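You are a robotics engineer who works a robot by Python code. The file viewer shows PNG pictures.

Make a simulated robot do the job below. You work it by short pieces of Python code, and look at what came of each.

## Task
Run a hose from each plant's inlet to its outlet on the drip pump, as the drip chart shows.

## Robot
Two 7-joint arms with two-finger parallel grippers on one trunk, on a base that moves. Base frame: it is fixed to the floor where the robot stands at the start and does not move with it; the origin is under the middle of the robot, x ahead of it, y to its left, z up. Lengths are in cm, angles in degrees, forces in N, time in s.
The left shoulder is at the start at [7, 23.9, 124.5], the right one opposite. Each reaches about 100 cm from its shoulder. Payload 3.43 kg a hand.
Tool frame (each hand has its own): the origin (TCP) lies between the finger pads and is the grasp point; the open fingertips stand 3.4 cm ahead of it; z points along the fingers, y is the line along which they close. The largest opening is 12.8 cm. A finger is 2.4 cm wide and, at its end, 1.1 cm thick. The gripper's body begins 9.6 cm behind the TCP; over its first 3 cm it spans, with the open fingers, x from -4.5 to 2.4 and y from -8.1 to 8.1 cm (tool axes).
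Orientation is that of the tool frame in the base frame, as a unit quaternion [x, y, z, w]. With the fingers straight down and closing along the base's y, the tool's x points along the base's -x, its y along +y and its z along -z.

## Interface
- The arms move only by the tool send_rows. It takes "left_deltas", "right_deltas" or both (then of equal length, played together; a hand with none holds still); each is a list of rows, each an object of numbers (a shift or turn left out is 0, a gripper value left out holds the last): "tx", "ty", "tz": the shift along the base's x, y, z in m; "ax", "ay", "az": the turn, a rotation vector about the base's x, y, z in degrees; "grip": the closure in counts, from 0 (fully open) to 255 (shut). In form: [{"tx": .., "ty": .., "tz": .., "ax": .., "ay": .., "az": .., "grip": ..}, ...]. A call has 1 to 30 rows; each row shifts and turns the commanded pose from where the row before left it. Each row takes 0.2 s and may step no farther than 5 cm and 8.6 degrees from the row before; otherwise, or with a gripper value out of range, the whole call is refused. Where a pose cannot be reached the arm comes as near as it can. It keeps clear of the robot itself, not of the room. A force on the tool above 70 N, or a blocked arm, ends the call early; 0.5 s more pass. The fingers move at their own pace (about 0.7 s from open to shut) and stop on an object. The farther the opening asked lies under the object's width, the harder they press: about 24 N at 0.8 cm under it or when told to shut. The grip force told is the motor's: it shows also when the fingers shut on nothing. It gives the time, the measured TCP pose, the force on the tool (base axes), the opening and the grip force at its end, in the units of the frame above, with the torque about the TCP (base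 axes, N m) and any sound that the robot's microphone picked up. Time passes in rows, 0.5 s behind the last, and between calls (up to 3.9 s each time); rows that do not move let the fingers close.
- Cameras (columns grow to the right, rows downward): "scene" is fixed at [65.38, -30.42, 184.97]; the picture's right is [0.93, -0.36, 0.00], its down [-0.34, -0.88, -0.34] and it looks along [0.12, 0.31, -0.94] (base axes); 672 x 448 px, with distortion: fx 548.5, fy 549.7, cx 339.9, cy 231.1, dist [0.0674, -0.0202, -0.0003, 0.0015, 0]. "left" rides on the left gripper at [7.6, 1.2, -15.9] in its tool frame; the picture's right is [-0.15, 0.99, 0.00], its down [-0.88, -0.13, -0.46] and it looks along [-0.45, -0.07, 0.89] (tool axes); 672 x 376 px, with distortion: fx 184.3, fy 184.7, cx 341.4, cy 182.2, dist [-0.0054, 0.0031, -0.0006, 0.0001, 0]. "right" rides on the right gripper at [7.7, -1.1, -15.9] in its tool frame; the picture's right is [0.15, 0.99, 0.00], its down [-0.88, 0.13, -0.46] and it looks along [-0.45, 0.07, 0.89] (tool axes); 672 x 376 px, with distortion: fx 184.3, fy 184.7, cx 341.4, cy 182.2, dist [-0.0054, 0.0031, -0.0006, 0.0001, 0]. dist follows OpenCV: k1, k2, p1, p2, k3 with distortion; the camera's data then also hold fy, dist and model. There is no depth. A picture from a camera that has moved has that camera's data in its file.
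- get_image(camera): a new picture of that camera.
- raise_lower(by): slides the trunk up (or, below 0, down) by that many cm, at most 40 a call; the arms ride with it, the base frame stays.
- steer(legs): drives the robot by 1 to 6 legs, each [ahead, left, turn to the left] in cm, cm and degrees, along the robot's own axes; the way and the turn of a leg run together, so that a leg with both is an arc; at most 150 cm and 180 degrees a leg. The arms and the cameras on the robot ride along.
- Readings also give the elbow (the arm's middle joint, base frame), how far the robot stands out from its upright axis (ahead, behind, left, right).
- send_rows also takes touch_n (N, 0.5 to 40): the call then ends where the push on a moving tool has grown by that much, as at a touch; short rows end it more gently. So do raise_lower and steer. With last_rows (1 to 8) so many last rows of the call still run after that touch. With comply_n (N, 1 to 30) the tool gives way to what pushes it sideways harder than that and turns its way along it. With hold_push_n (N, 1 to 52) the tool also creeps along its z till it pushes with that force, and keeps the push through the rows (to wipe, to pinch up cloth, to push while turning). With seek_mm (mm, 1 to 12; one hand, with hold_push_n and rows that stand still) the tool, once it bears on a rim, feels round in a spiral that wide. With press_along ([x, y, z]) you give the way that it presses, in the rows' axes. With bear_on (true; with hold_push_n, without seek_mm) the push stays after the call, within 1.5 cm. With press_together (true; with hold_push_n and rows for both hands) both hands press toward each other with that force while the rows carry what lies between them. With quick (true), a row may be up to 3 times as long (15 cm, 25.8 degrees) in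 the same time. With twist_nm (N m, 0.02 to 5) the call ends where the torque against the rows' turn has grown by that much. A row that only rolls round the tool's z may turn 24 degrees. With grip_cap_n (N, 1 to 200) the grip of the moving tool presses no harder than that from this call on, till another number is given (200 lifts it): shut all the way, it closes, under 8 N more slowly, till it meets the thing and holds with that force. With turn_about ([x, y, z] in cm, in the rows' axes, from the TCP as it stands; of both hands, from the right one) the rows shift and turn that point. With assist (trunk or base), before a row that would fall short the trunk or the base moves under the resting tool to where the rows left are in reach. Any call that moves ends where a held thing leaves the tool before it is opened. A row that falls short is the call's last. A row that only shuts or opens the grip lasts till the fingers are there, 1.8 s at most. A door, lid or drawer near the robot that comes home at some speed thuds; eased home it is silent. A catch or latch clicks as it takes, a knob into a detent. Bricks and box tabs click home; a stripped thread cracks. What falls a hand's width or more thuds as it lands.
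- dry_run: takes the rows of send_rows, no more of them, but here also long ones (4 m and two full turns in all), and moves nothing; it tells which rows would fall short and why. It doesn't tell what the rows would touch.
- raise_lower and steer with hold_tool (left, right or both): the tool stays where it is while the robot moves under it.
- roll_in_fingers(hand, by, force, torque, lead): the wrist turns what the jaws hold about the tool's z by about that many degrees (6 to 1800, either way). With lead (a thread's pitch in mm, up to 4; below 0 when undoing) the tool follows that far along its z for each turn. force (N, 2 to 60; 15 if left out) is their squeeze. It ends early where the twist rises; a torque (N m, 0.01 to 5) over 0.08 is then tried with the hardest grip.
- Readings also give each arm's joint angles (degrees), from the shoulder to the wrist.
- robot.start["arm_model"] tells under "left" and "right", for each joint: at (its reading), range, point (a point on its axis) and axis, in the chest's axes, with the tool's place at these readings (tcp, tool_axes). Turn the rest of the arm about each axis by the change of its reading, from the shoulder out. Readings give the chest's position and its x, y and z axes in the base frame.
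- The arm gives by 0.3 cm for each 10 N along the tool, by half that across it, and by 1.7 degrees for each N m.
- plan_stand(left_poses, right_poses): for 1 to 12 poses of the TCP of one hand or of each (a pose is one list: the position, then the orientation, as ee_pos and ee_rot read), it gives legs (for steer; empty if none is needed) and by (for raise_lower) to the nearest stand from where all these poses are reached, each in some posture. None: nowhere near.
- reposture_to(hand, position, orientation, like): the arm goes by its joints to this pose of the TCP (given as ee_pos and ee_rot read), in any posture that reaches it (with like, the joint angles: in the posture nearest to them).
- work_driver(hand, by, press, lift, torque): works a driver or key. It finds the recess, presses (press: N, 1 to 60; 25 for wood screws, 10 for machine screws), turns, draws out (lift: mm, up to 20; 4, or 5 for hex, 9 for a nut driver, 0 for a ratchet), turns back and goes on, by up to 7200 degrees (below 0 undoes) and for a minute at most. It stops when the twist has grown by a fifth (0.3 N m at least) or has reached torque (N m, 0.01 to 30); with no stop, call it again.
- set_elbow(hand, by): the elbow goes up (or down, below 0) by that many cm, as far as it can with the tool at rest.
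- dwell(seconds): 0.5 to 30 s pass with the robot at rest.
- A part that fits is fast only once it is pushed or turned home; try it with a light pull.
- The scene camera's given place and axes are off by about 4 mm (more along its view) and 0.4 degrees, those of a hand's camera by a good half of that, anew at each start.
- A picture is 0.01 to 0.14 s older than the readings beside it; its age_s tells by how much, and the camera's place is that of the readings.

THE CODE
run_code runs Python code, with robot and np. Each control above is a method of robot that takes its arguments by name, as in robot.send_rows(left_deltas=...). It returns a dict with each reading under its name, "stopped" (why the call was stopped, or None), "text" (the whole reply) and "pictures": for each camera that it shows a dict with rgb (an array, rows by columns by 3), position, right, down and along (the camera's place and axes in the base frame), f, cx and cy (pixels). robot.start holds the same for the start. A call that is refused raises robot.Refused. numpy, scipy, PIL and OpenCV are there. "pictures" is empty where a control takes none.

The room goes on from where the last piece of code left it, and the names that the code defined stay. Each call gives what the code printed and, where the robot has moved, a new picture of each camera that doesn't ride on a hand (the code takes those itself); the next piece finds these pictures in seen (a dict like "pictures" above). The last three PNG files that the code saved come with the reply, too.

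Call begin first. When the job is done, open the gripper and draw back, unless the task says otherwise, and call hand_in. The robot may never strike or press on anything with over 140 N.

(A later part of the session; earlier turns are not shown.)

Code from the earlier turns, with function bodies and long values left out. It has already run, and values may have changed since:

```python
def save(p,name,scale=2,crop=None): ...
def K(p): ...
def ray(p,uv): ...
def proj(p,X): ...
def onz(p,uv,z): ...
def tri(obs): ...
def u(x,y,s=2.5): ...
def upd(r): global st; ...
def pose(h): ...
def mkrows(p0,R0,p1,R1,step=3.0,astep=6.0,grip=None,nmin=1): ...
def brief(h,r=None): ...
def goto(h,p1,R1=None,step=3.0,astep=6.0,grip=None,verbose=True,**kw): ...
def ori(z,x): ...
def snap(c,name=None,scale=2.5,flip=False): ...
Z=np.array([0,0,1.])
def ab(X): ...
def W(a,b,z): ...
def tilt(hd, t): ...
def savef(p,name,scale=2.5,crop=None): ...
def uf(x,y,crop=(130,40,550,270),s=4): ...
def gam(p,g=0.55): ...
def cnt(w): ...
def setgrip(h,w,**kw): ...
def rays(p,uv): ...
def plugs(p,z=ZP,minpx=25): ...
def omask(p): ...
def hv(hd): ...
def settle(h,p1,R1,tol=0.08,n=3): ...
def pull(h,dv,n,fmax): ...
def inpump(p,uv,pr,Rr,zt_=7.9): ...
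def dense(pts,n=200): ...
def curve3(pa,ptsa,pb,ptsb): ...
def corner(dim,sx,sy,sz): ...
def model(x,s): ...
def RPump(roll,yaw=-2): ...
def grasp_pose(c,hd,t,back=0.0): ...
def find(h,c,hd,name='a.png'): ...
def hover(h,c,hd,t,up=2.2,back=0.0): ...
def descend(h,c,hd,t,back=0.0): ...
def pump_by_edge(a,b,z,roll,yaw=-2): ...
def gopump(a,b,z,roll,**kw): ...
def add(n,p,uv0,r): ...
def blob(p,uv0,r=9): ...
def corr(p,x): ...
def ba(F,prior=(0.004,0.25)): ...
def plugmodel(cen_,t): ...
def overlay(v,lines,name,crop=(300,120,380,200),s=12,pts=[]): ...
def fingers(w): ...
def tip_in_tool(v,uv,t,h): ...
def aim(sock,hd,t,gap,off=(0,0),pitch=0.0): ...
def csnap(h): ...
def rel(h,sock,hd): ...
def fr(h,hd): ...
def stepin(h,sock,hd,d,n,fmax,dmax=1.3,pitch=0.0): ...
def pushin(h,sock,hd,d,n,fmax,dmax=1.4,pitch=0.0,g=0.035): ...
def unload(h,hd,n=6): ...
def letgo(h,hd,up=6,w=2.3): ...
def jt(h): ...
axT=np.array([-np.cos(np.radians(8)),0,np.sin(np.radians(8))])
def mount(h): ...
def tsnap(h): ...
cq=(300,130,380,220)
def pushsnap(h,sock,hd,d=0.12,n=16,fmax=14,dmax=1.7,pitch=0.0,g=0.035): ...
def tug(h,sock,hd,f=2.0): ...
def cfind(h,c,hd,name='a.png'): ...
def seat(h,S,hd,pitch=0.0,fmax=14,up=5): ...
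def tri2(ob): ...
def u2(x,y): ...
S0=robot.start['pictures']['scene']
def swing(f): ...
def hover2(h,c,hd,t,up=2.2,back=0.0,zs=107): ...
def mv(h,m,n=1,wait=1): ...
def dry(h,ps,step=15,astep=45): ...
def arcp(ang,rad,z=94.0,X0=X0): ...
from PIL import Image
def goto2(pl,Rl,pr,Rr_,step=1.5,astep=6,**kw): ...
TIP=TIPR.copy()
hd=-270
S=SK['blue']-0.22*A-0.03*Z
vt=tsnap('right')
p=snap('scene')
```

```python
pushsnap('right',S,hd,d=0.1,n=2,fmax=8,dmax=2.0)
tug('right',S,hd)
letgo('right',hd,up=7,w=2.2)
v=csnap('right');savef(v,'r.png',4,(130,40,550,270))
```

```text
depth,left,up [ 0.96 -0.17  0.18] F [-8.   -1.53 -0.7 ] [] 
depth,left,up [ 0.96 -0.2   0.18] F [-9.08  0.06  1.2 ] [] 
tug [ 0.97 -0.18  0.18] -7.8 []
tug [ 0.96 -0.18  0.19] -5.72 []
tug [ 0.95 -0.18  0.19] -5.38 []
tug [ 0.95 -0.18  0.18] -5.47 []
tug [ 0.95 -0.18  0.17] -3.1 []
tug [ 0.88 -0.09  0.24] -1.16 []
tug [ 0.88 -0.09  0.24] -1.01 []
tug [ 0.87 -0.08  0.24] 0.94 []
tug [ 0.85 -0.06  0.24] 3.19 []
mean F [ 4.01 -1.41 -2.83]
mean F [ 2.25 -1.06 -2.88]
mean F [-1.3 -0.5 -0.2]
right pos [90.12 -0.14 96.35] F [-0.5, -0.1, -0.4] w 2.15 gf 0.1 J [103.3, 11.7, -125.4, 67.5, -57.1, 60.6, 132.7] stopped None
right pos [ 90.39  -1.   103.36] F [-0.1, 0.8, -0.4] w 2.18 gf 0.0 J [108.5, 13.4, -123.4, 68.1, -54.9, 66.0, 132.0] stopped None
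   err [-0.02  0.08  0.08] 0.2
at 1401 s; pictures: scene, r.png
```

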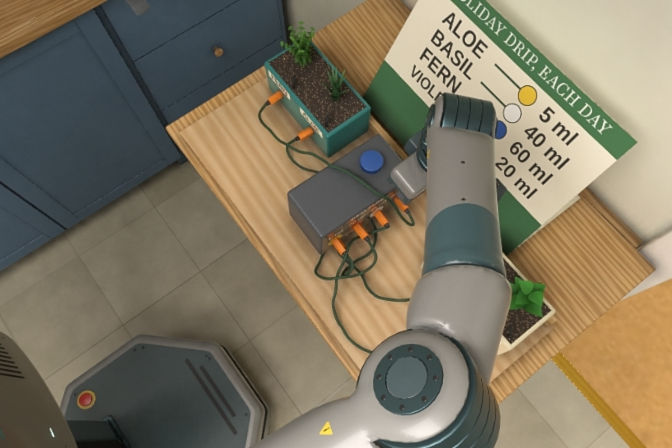

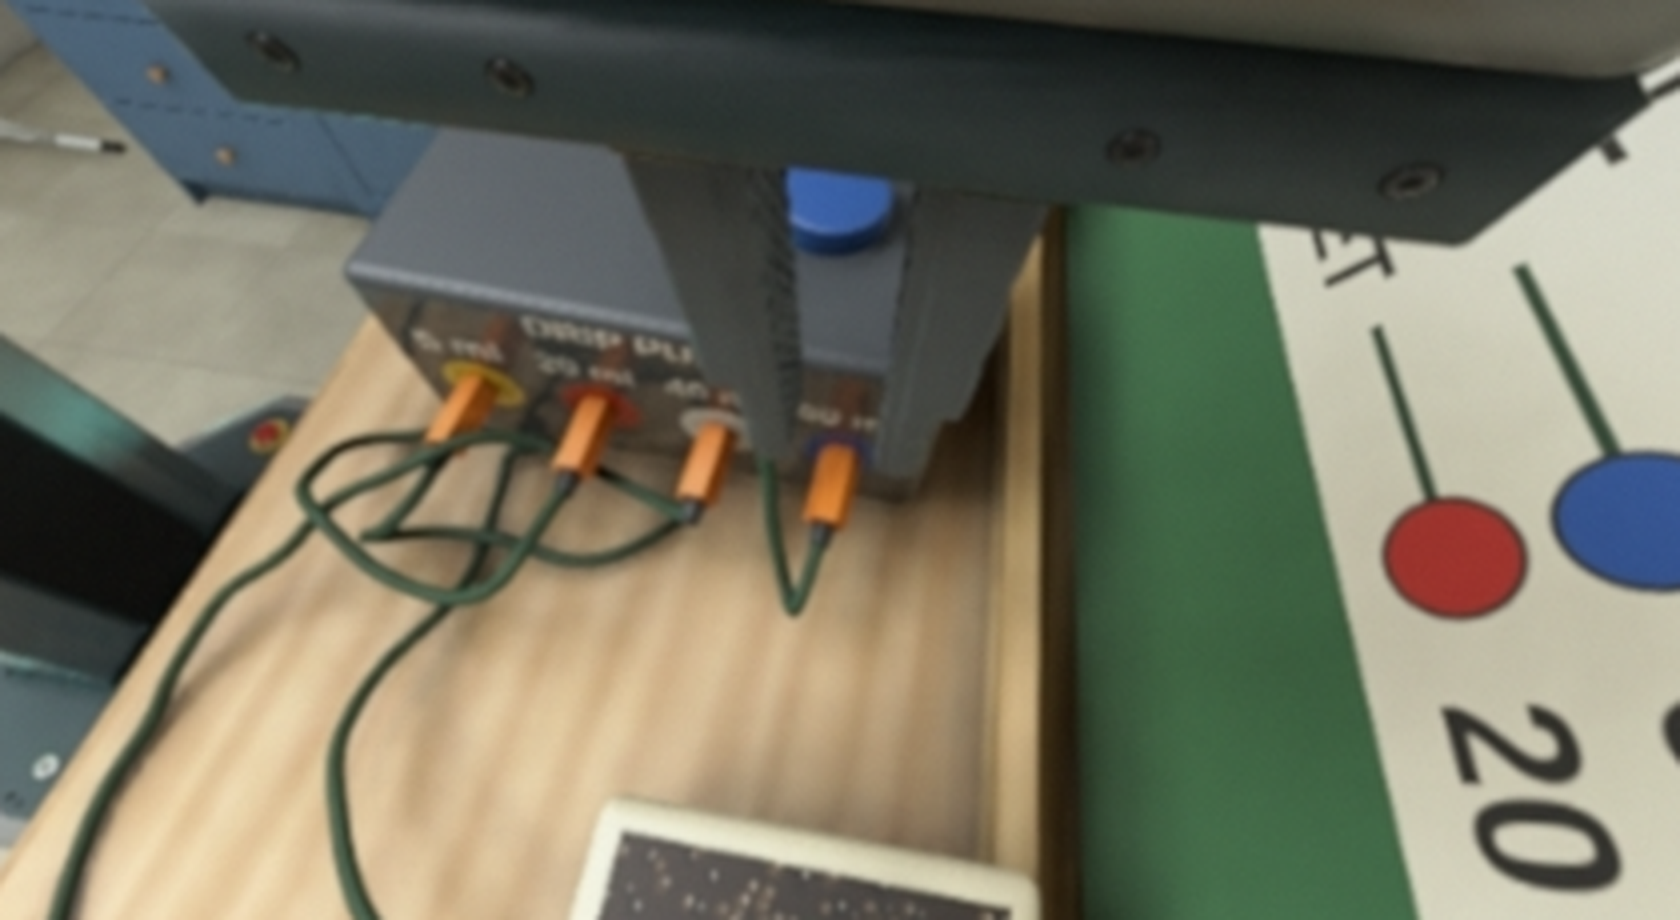

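```python
p,Rr=pose('right')
goto('right',np.array([p[0],p[1],111]),Rr,step=1.5,verbose=False)
goto('right',W(78,-30,111),tilt(-270,8),step=1.5,verbose=False)
setgrip('right',12.8)
goto('right',W(78.5,-28,104),tilt(-270,5),step=0.5,touch_n=3)
v=csnap('right');savef(v,'r1.png',7,(220,80,450,220));vf1=v
goto('right',W(76,-30,110),tilt(-270,8),step=1.5,verbose=False)
dry('right',[(W(71,-31,107),tilt(-270,35)),(W(71,-31,103.5),tilt(-270,35))])
```

```text
right pos [ 83.33  -6.06 110.98] F [-0.5, -0.5, -0.1] w 12.81 gf 0.0 J [121.0, 21.9, -124.2, 89.0, -54.2, 65.3, 141.0] stopped None
right pos [ 83.4   -3.8  103.75] F [0.0, 0.2, -1.3] w 12.81 gf 0.1 J [115.5, 17.1, -126.9, 87.5, -58.3, 60.6, 144.1] stopped None
   err [ 0.14  0.03 -0.25] 0.22
2 every row is in reach
at 1410 s; pictures: scene, r1.png
```

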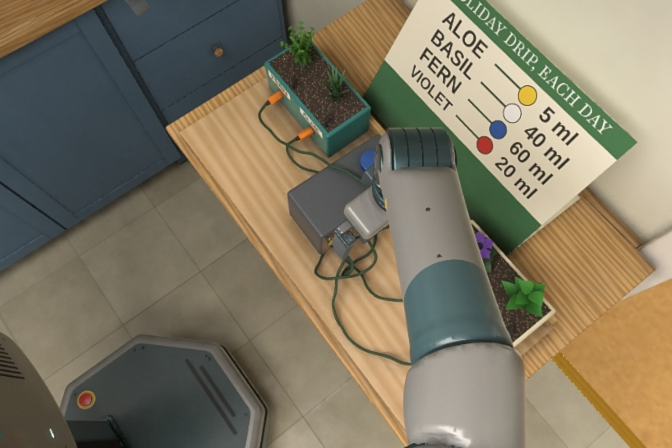

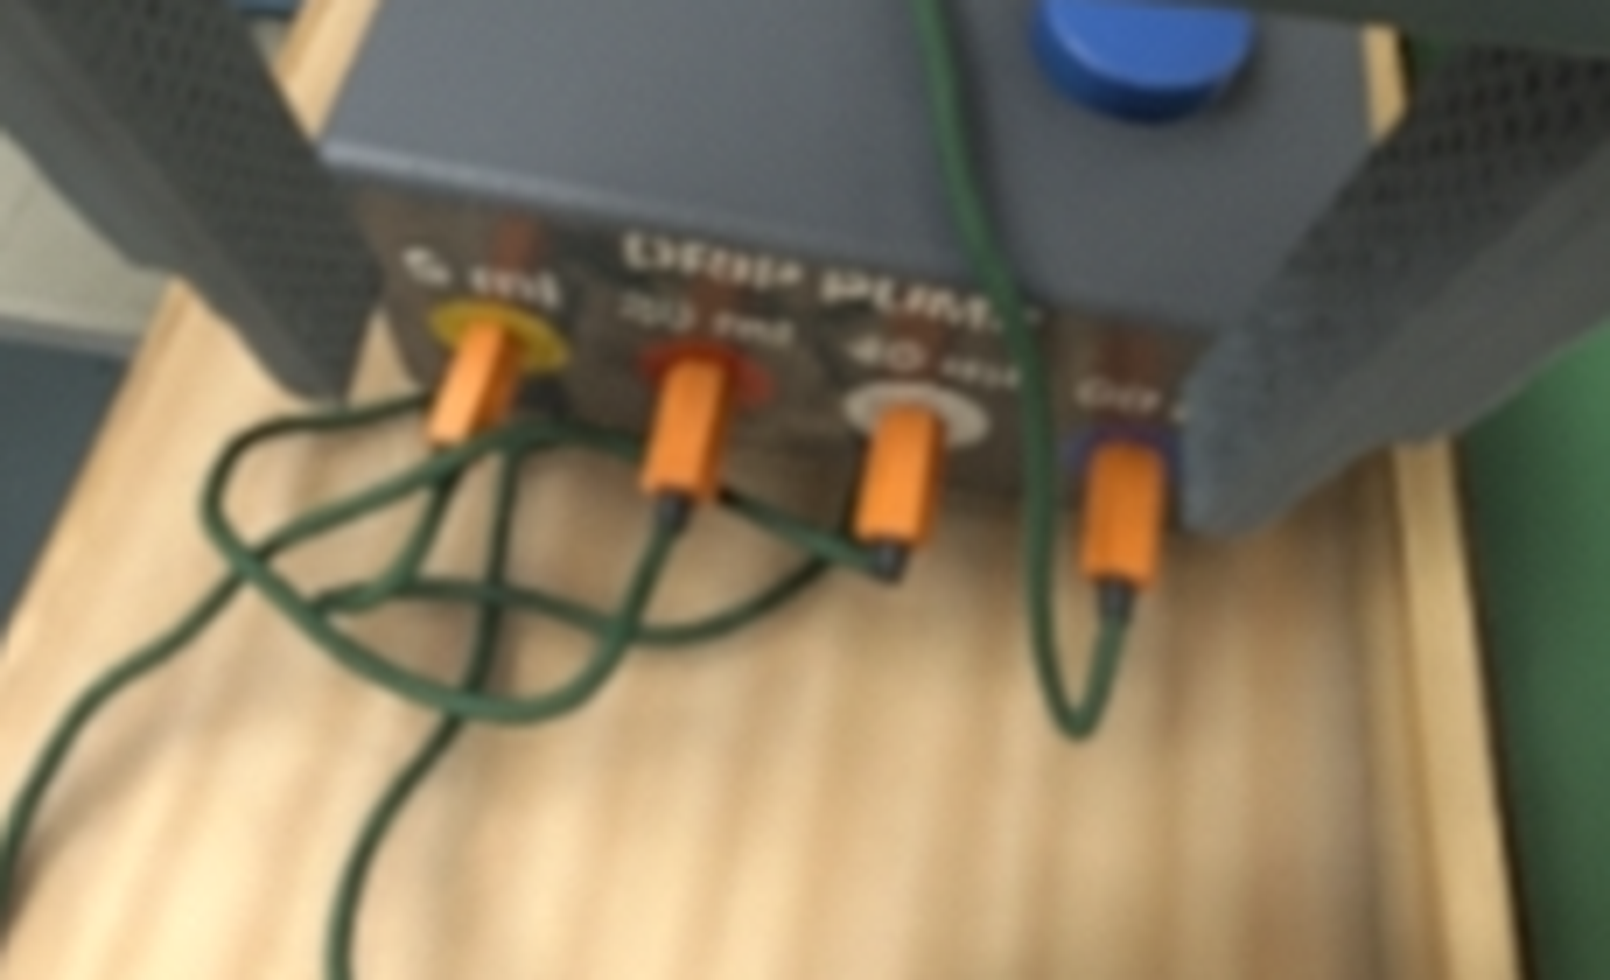

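```python
goto('right',W(70,-31,108),tilt(-270,35),step=1.5,verbose=False)
goto('right',W(70,-30,103.5),tilt(-270,35),step=0.5,touch_n=3)
v=csnap('right');vf2=v
q=proj(v,W(74,-25,91));print(q)
x0,y0=int(q[0])-60,int(q[1])-40
im=np.asarray(v['rgb']).astype(float)[y0:y0+80,x0:x0+120]
im=(255*(im/255)**0.6).astype(np.uint8)
Image.fromarray(im).resize((1440,960),Image.BICUBIC).rotate(180).save('r1.png')
savef(v,'r.png',2.5)
```

```text
right pos [ 75.57  -8.13 103.41] F [0.5, 1.2, 1.3] w 12.81 gf 0.1 J [110.0, 41.0, -120.4, 109.9, -56.9, 40.2, 138.0] stopped None
   err [-0.14  0.09 -0.09] 0.5
[313.92 115.5 ]
at 1415 s; pictures: scene, r1.png, r.png
```

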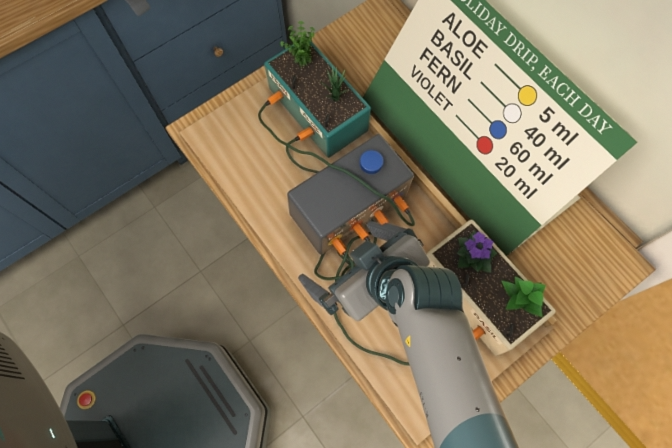

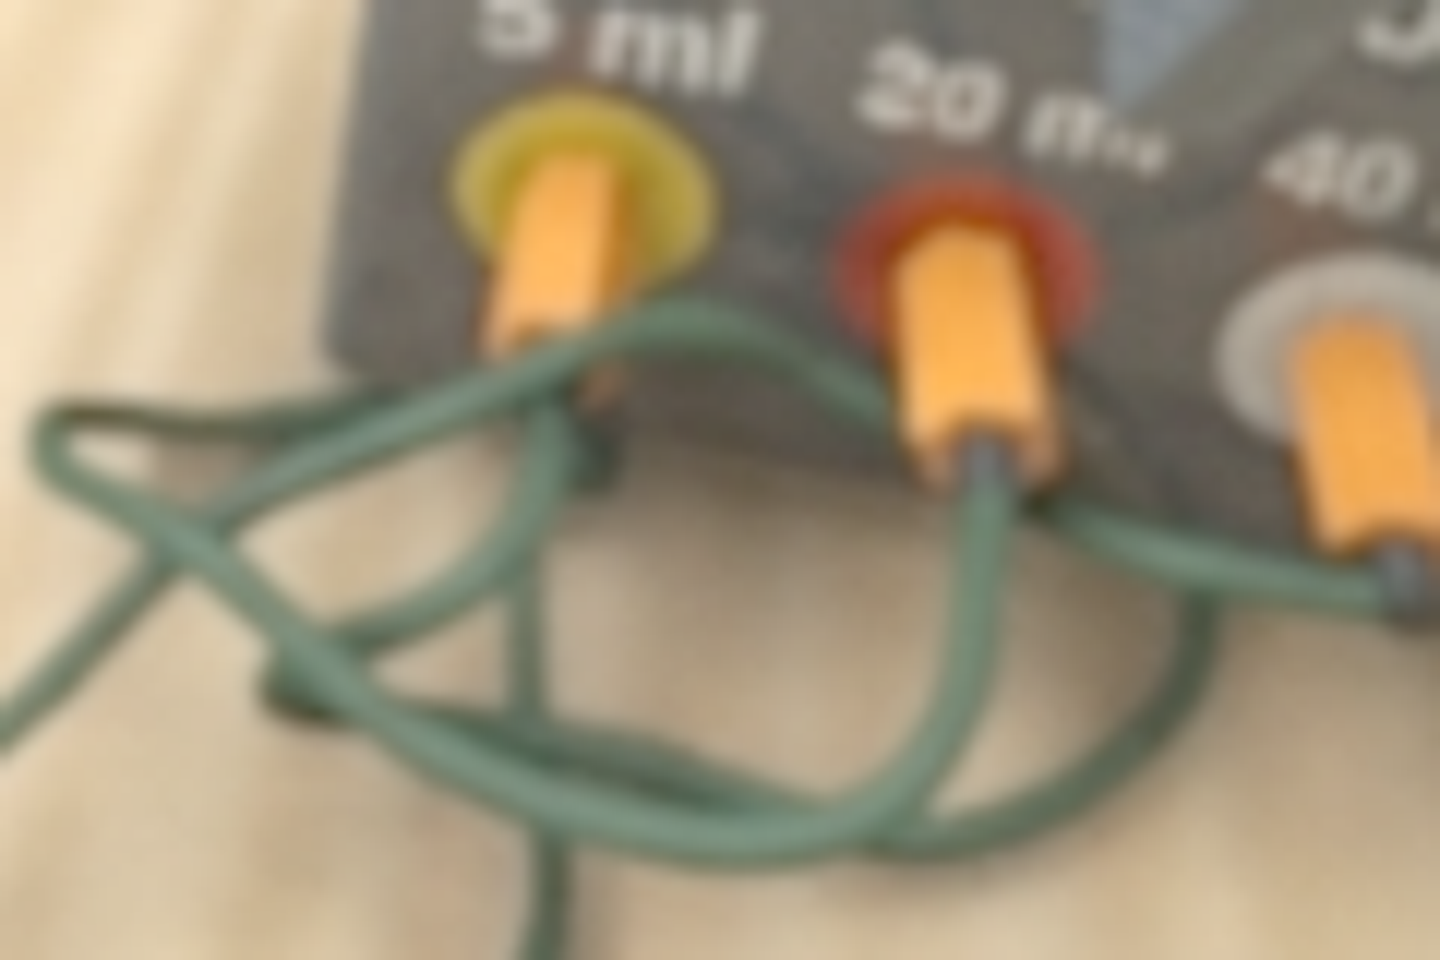

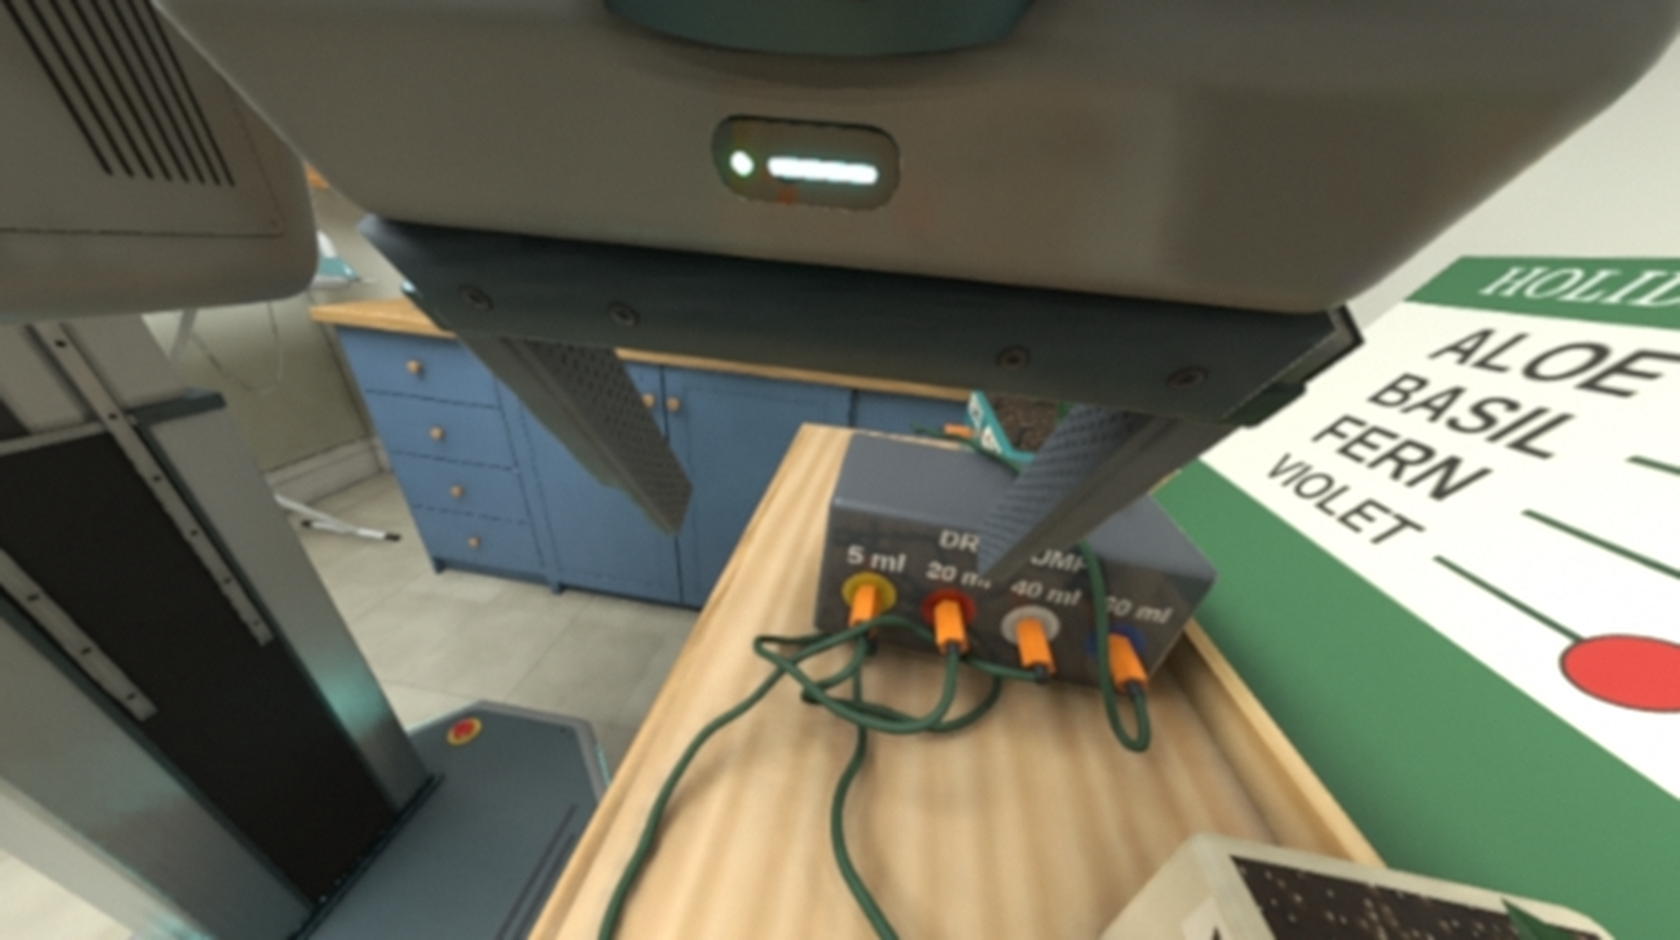

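```python
goto('right',W(70,-32,112),tilt(-270,8),step=1.5,verbose=False)
goto('right',W(72,-38,112),tilt(-270,0),step=1.5,verbose=False)
v=csnap('right');savef(v,'r.png',2.5)
setgrip('left',12.8)
goto('left',W(72,2,113),tilt(0,5),step=1.5,verbose=False)
v=csnap('left');savef(v,'l.png',5,(180,50,480,240))
dry('right',[(W(60,-42,116),tilt(-230,0)),(W(48,-50,118),tilt(-180,0))])
dry('left',[(W(62,14,117),tilt(20,0)),(W(50,22,118),tilt(40,0))])
```

```text
left pos [ 58.39  40.88 115.94] F [-0.7, -0.6, -0.2] w 12.81 gf 0.1 J [127.6, 66.1, -113.7, 109.8, -78.3, 89.4, -138.7] stopped None
3 every row is in reach
3 every row is in reach
at 1422 s; pictures: scene, r.png, l.png
```

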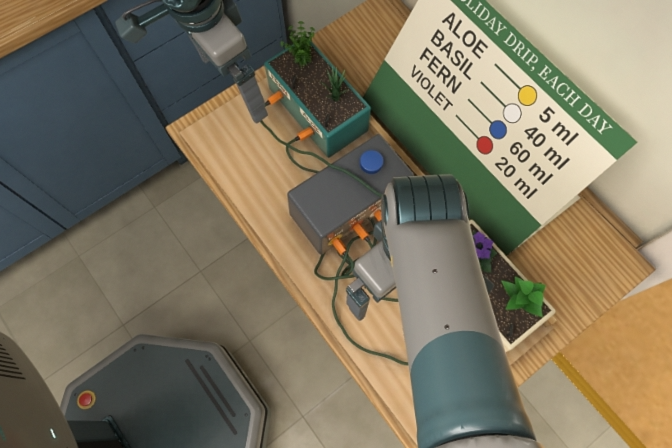

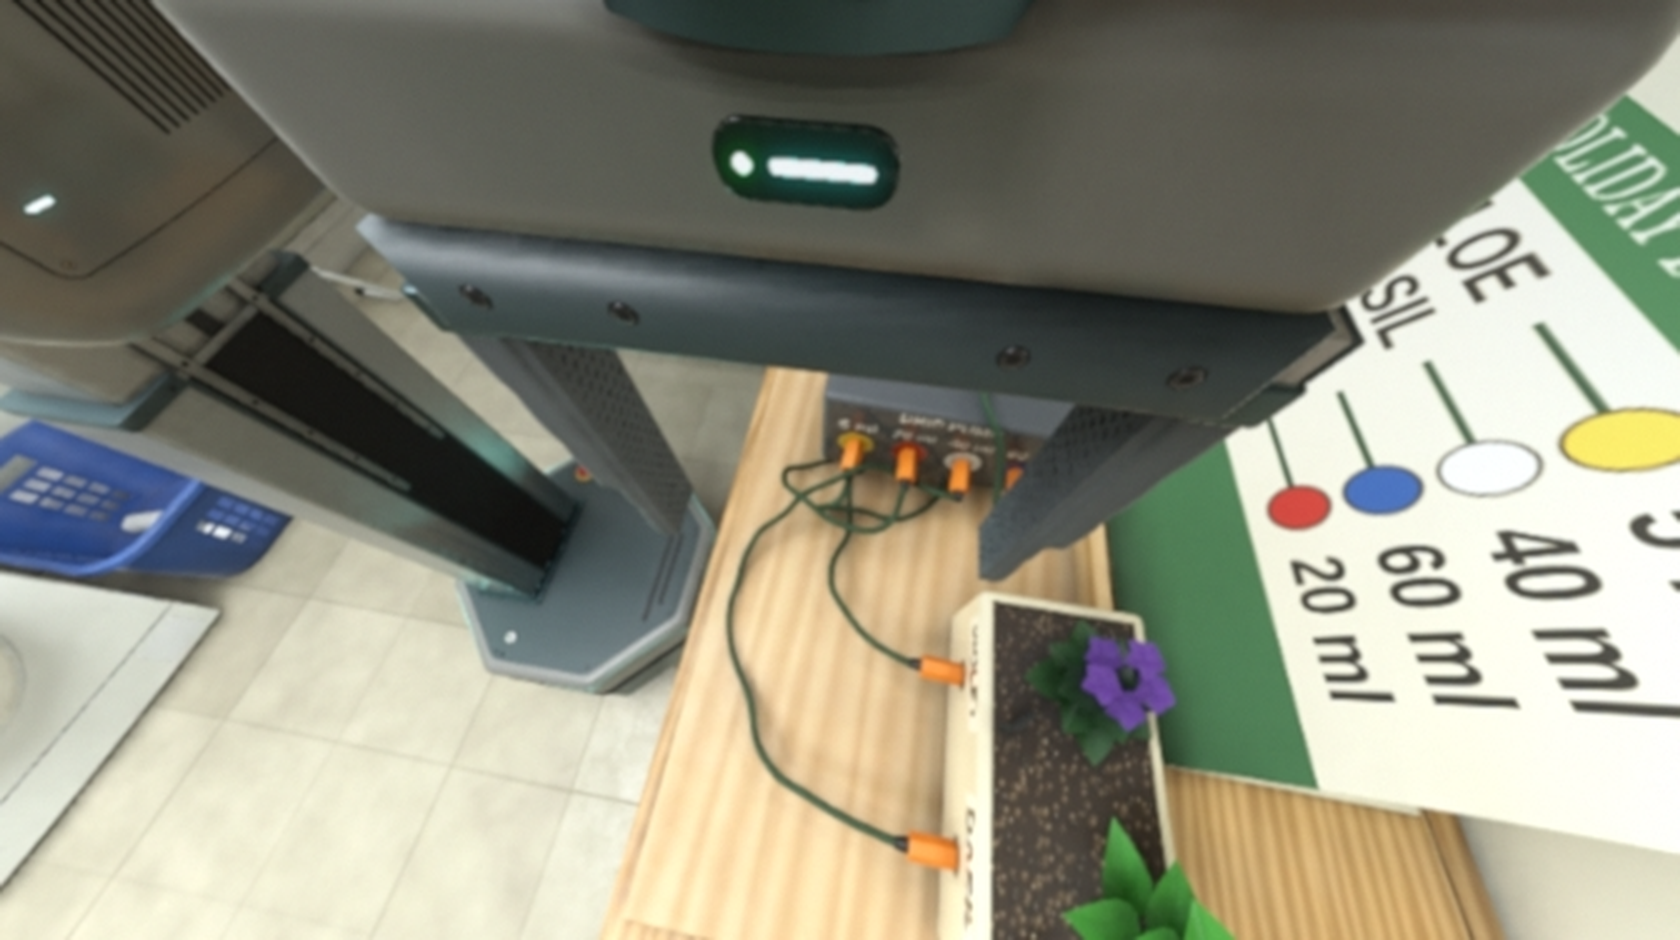

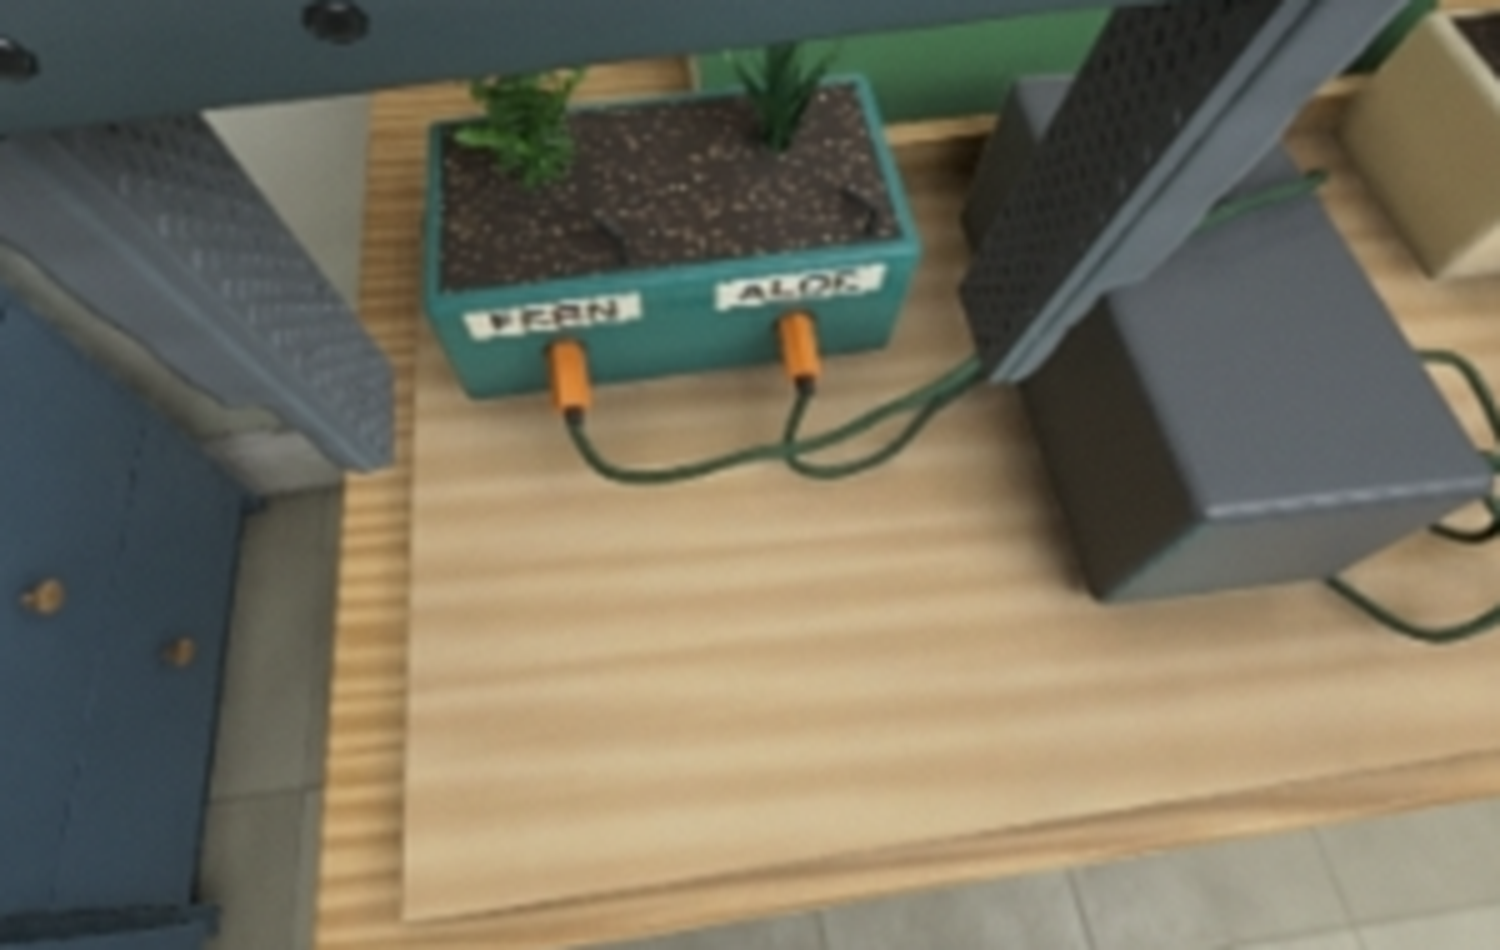

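```python
goto('left',W(62,14,117),tilt(20,0),step=1.5,verbose=False)
goto('left',W(54,20,118),tilt(40,0),step=1.5)
goto('right',W(62,-44,116),tilt(-240,0),step=1.5,verbose=False)
goto('right',W(54,-54,116),tilt(-200,0),step=1.5)
r=upd(robot.dwell(seconds=5));print([l for l in r['text'].split('\n') if 'heard' in l.lower()])
p=snap('scene')
cb=(150,0,600,448)
Image.fromarray(p['rgb']).crop(cb).resize((1350,1344),Image.LANCZOS).save('end.png')
s0=S0['rgb'] if isinstance(S0,dict) else S0
Image.fromarray(np.asarray(s0).astype(np.uint8)).crop(cb).resize((1350,1344),Image.LANCZOS).save('start.png')
```

```text
left pos [ 45.77  35.01 117.84] F [0.0, -0.3, 0.1] w 12.81 gf 0.0 J [138.4, 73.7, -114.6, 126.3, -66.6, 100.3, -87.7] stopped None
   err [-0.02  0.1  -0.16] 0.27
right pos [ 67.63 -35.59 116.01] F [-0.3, 0.6, -0.2] w 12.81 gf 0.1 J [138.6, 64.7, -119.7, 130.7, -65.6, 89.3, 80.0] stopped None
   err [0.2  0.26 0.01] 0.28
[]
at 1437 s; pictures: scene, end.png, start.png
```

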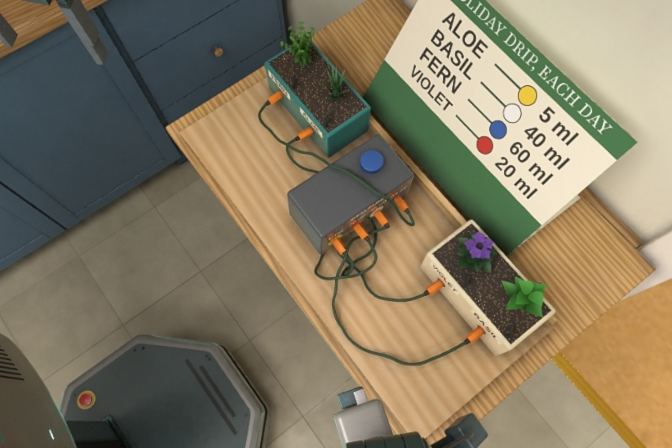

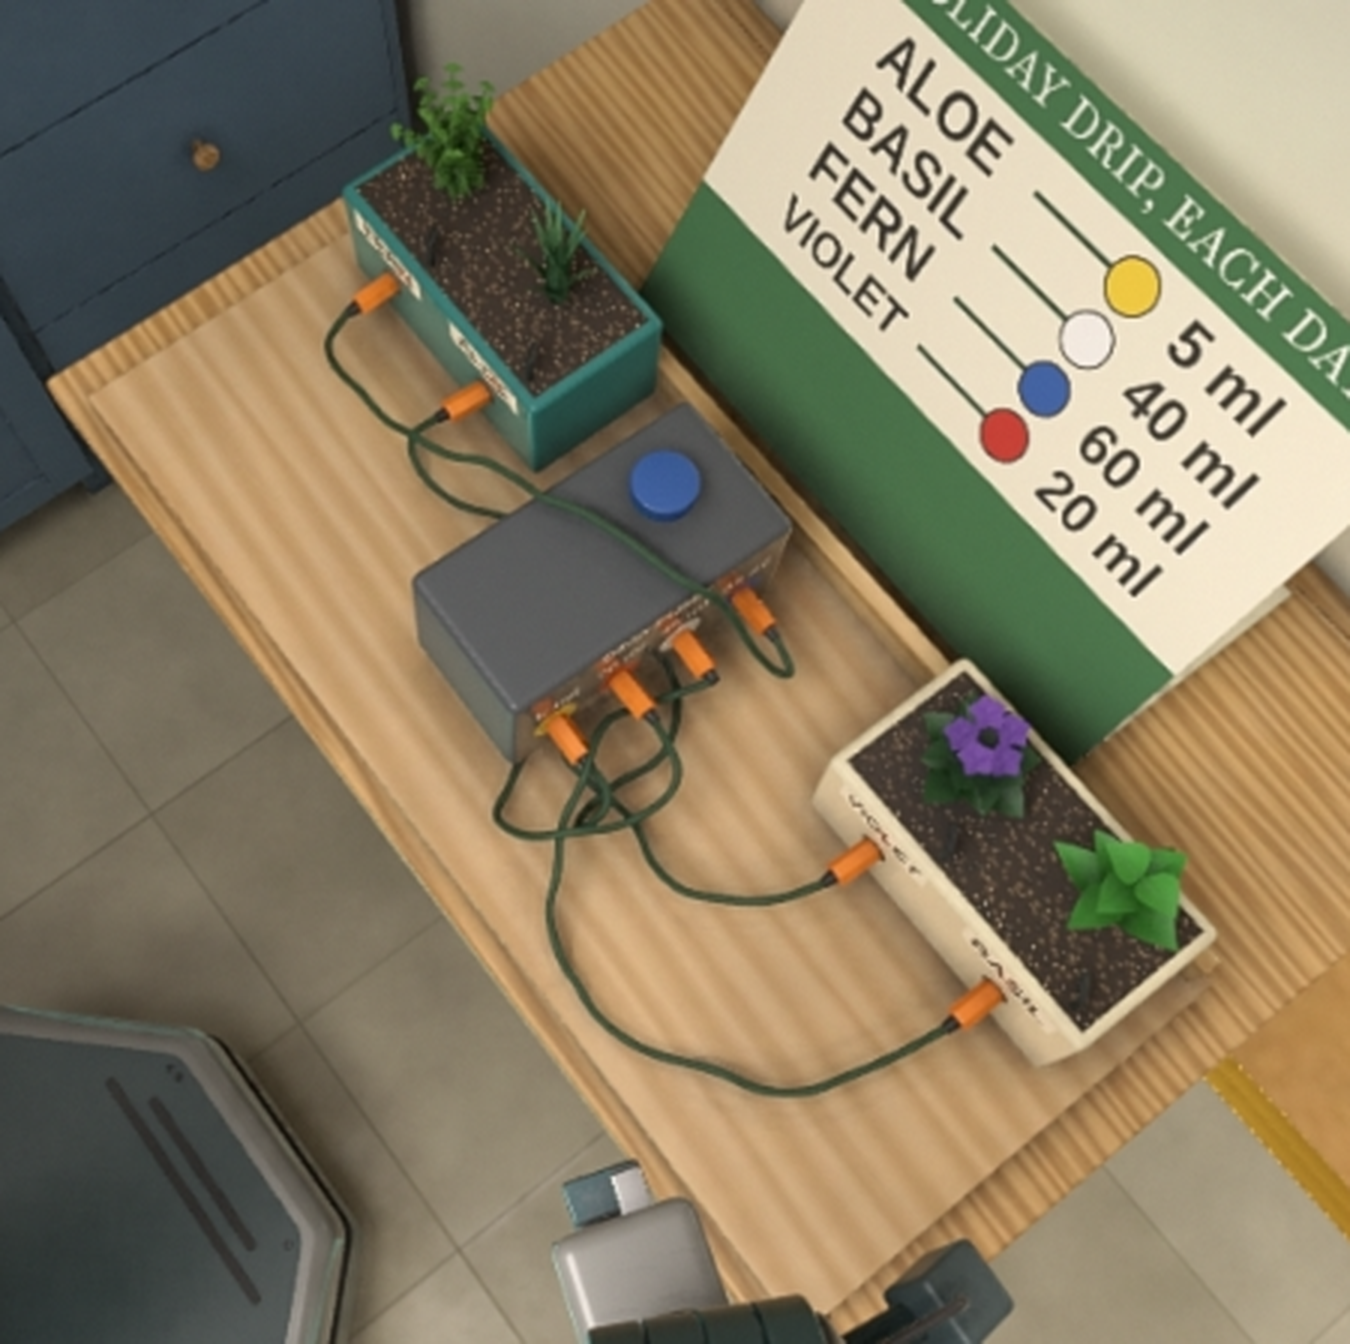

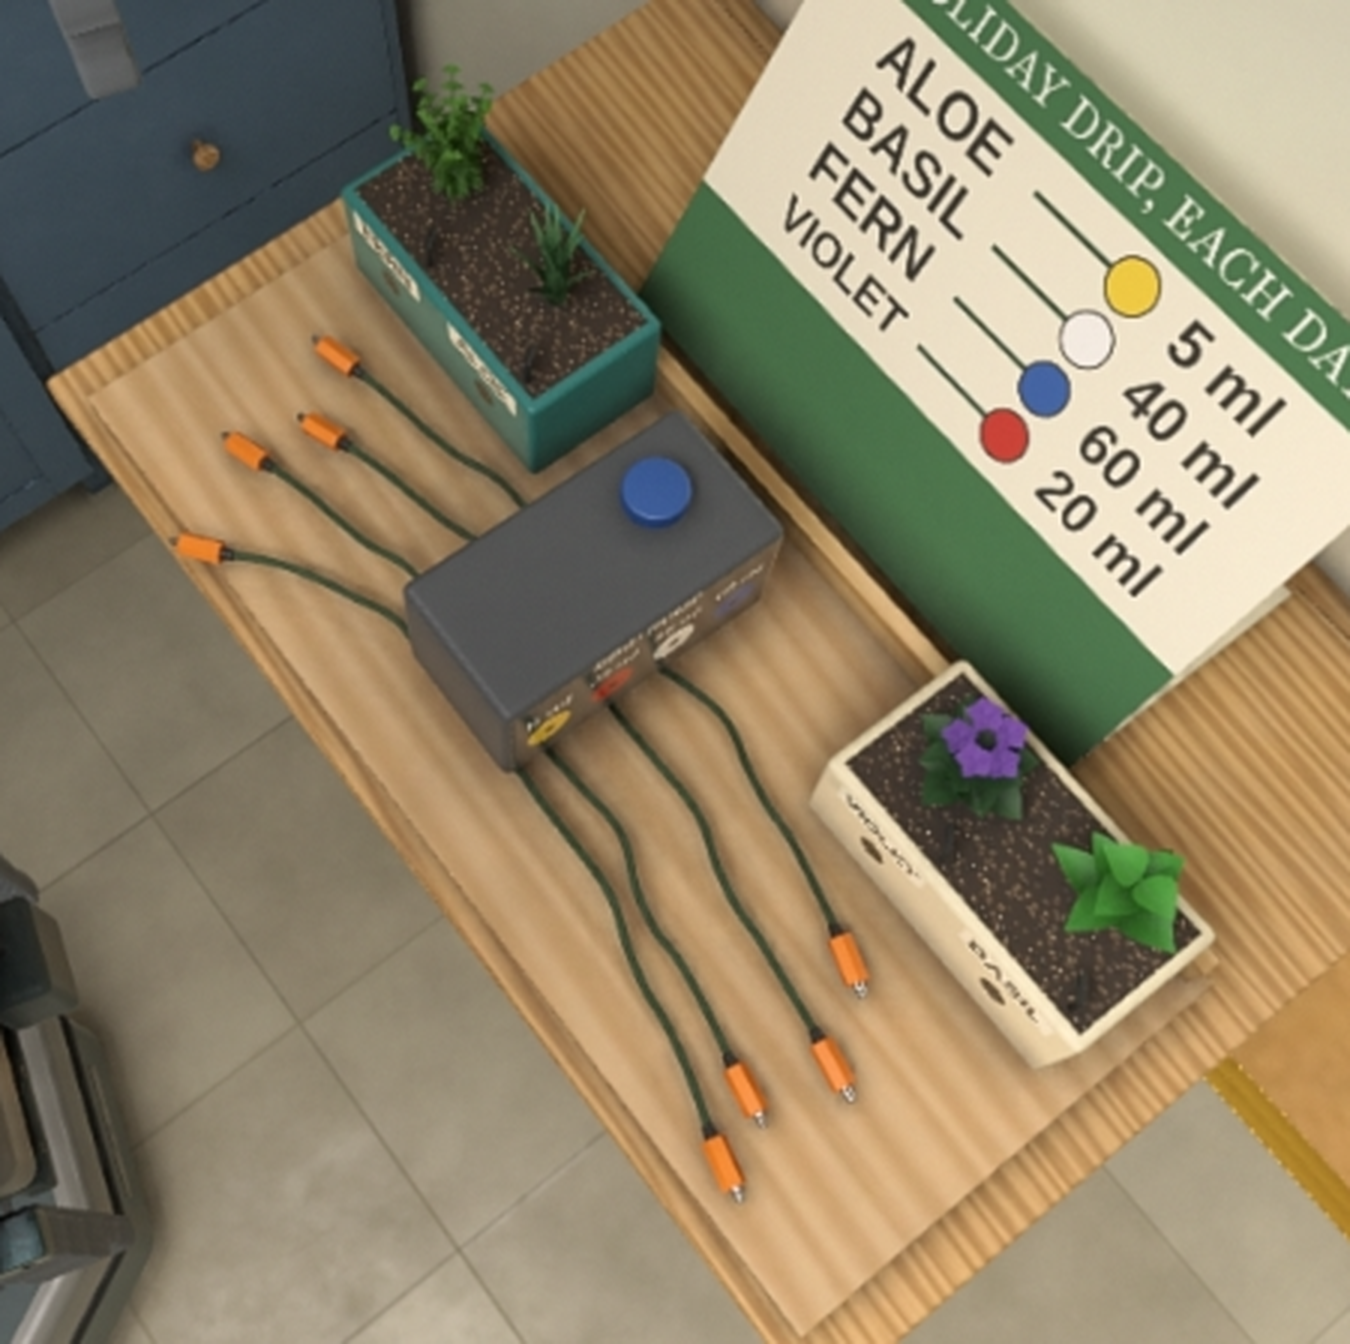

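Request:
hand_in()

```text
Handed in.
```

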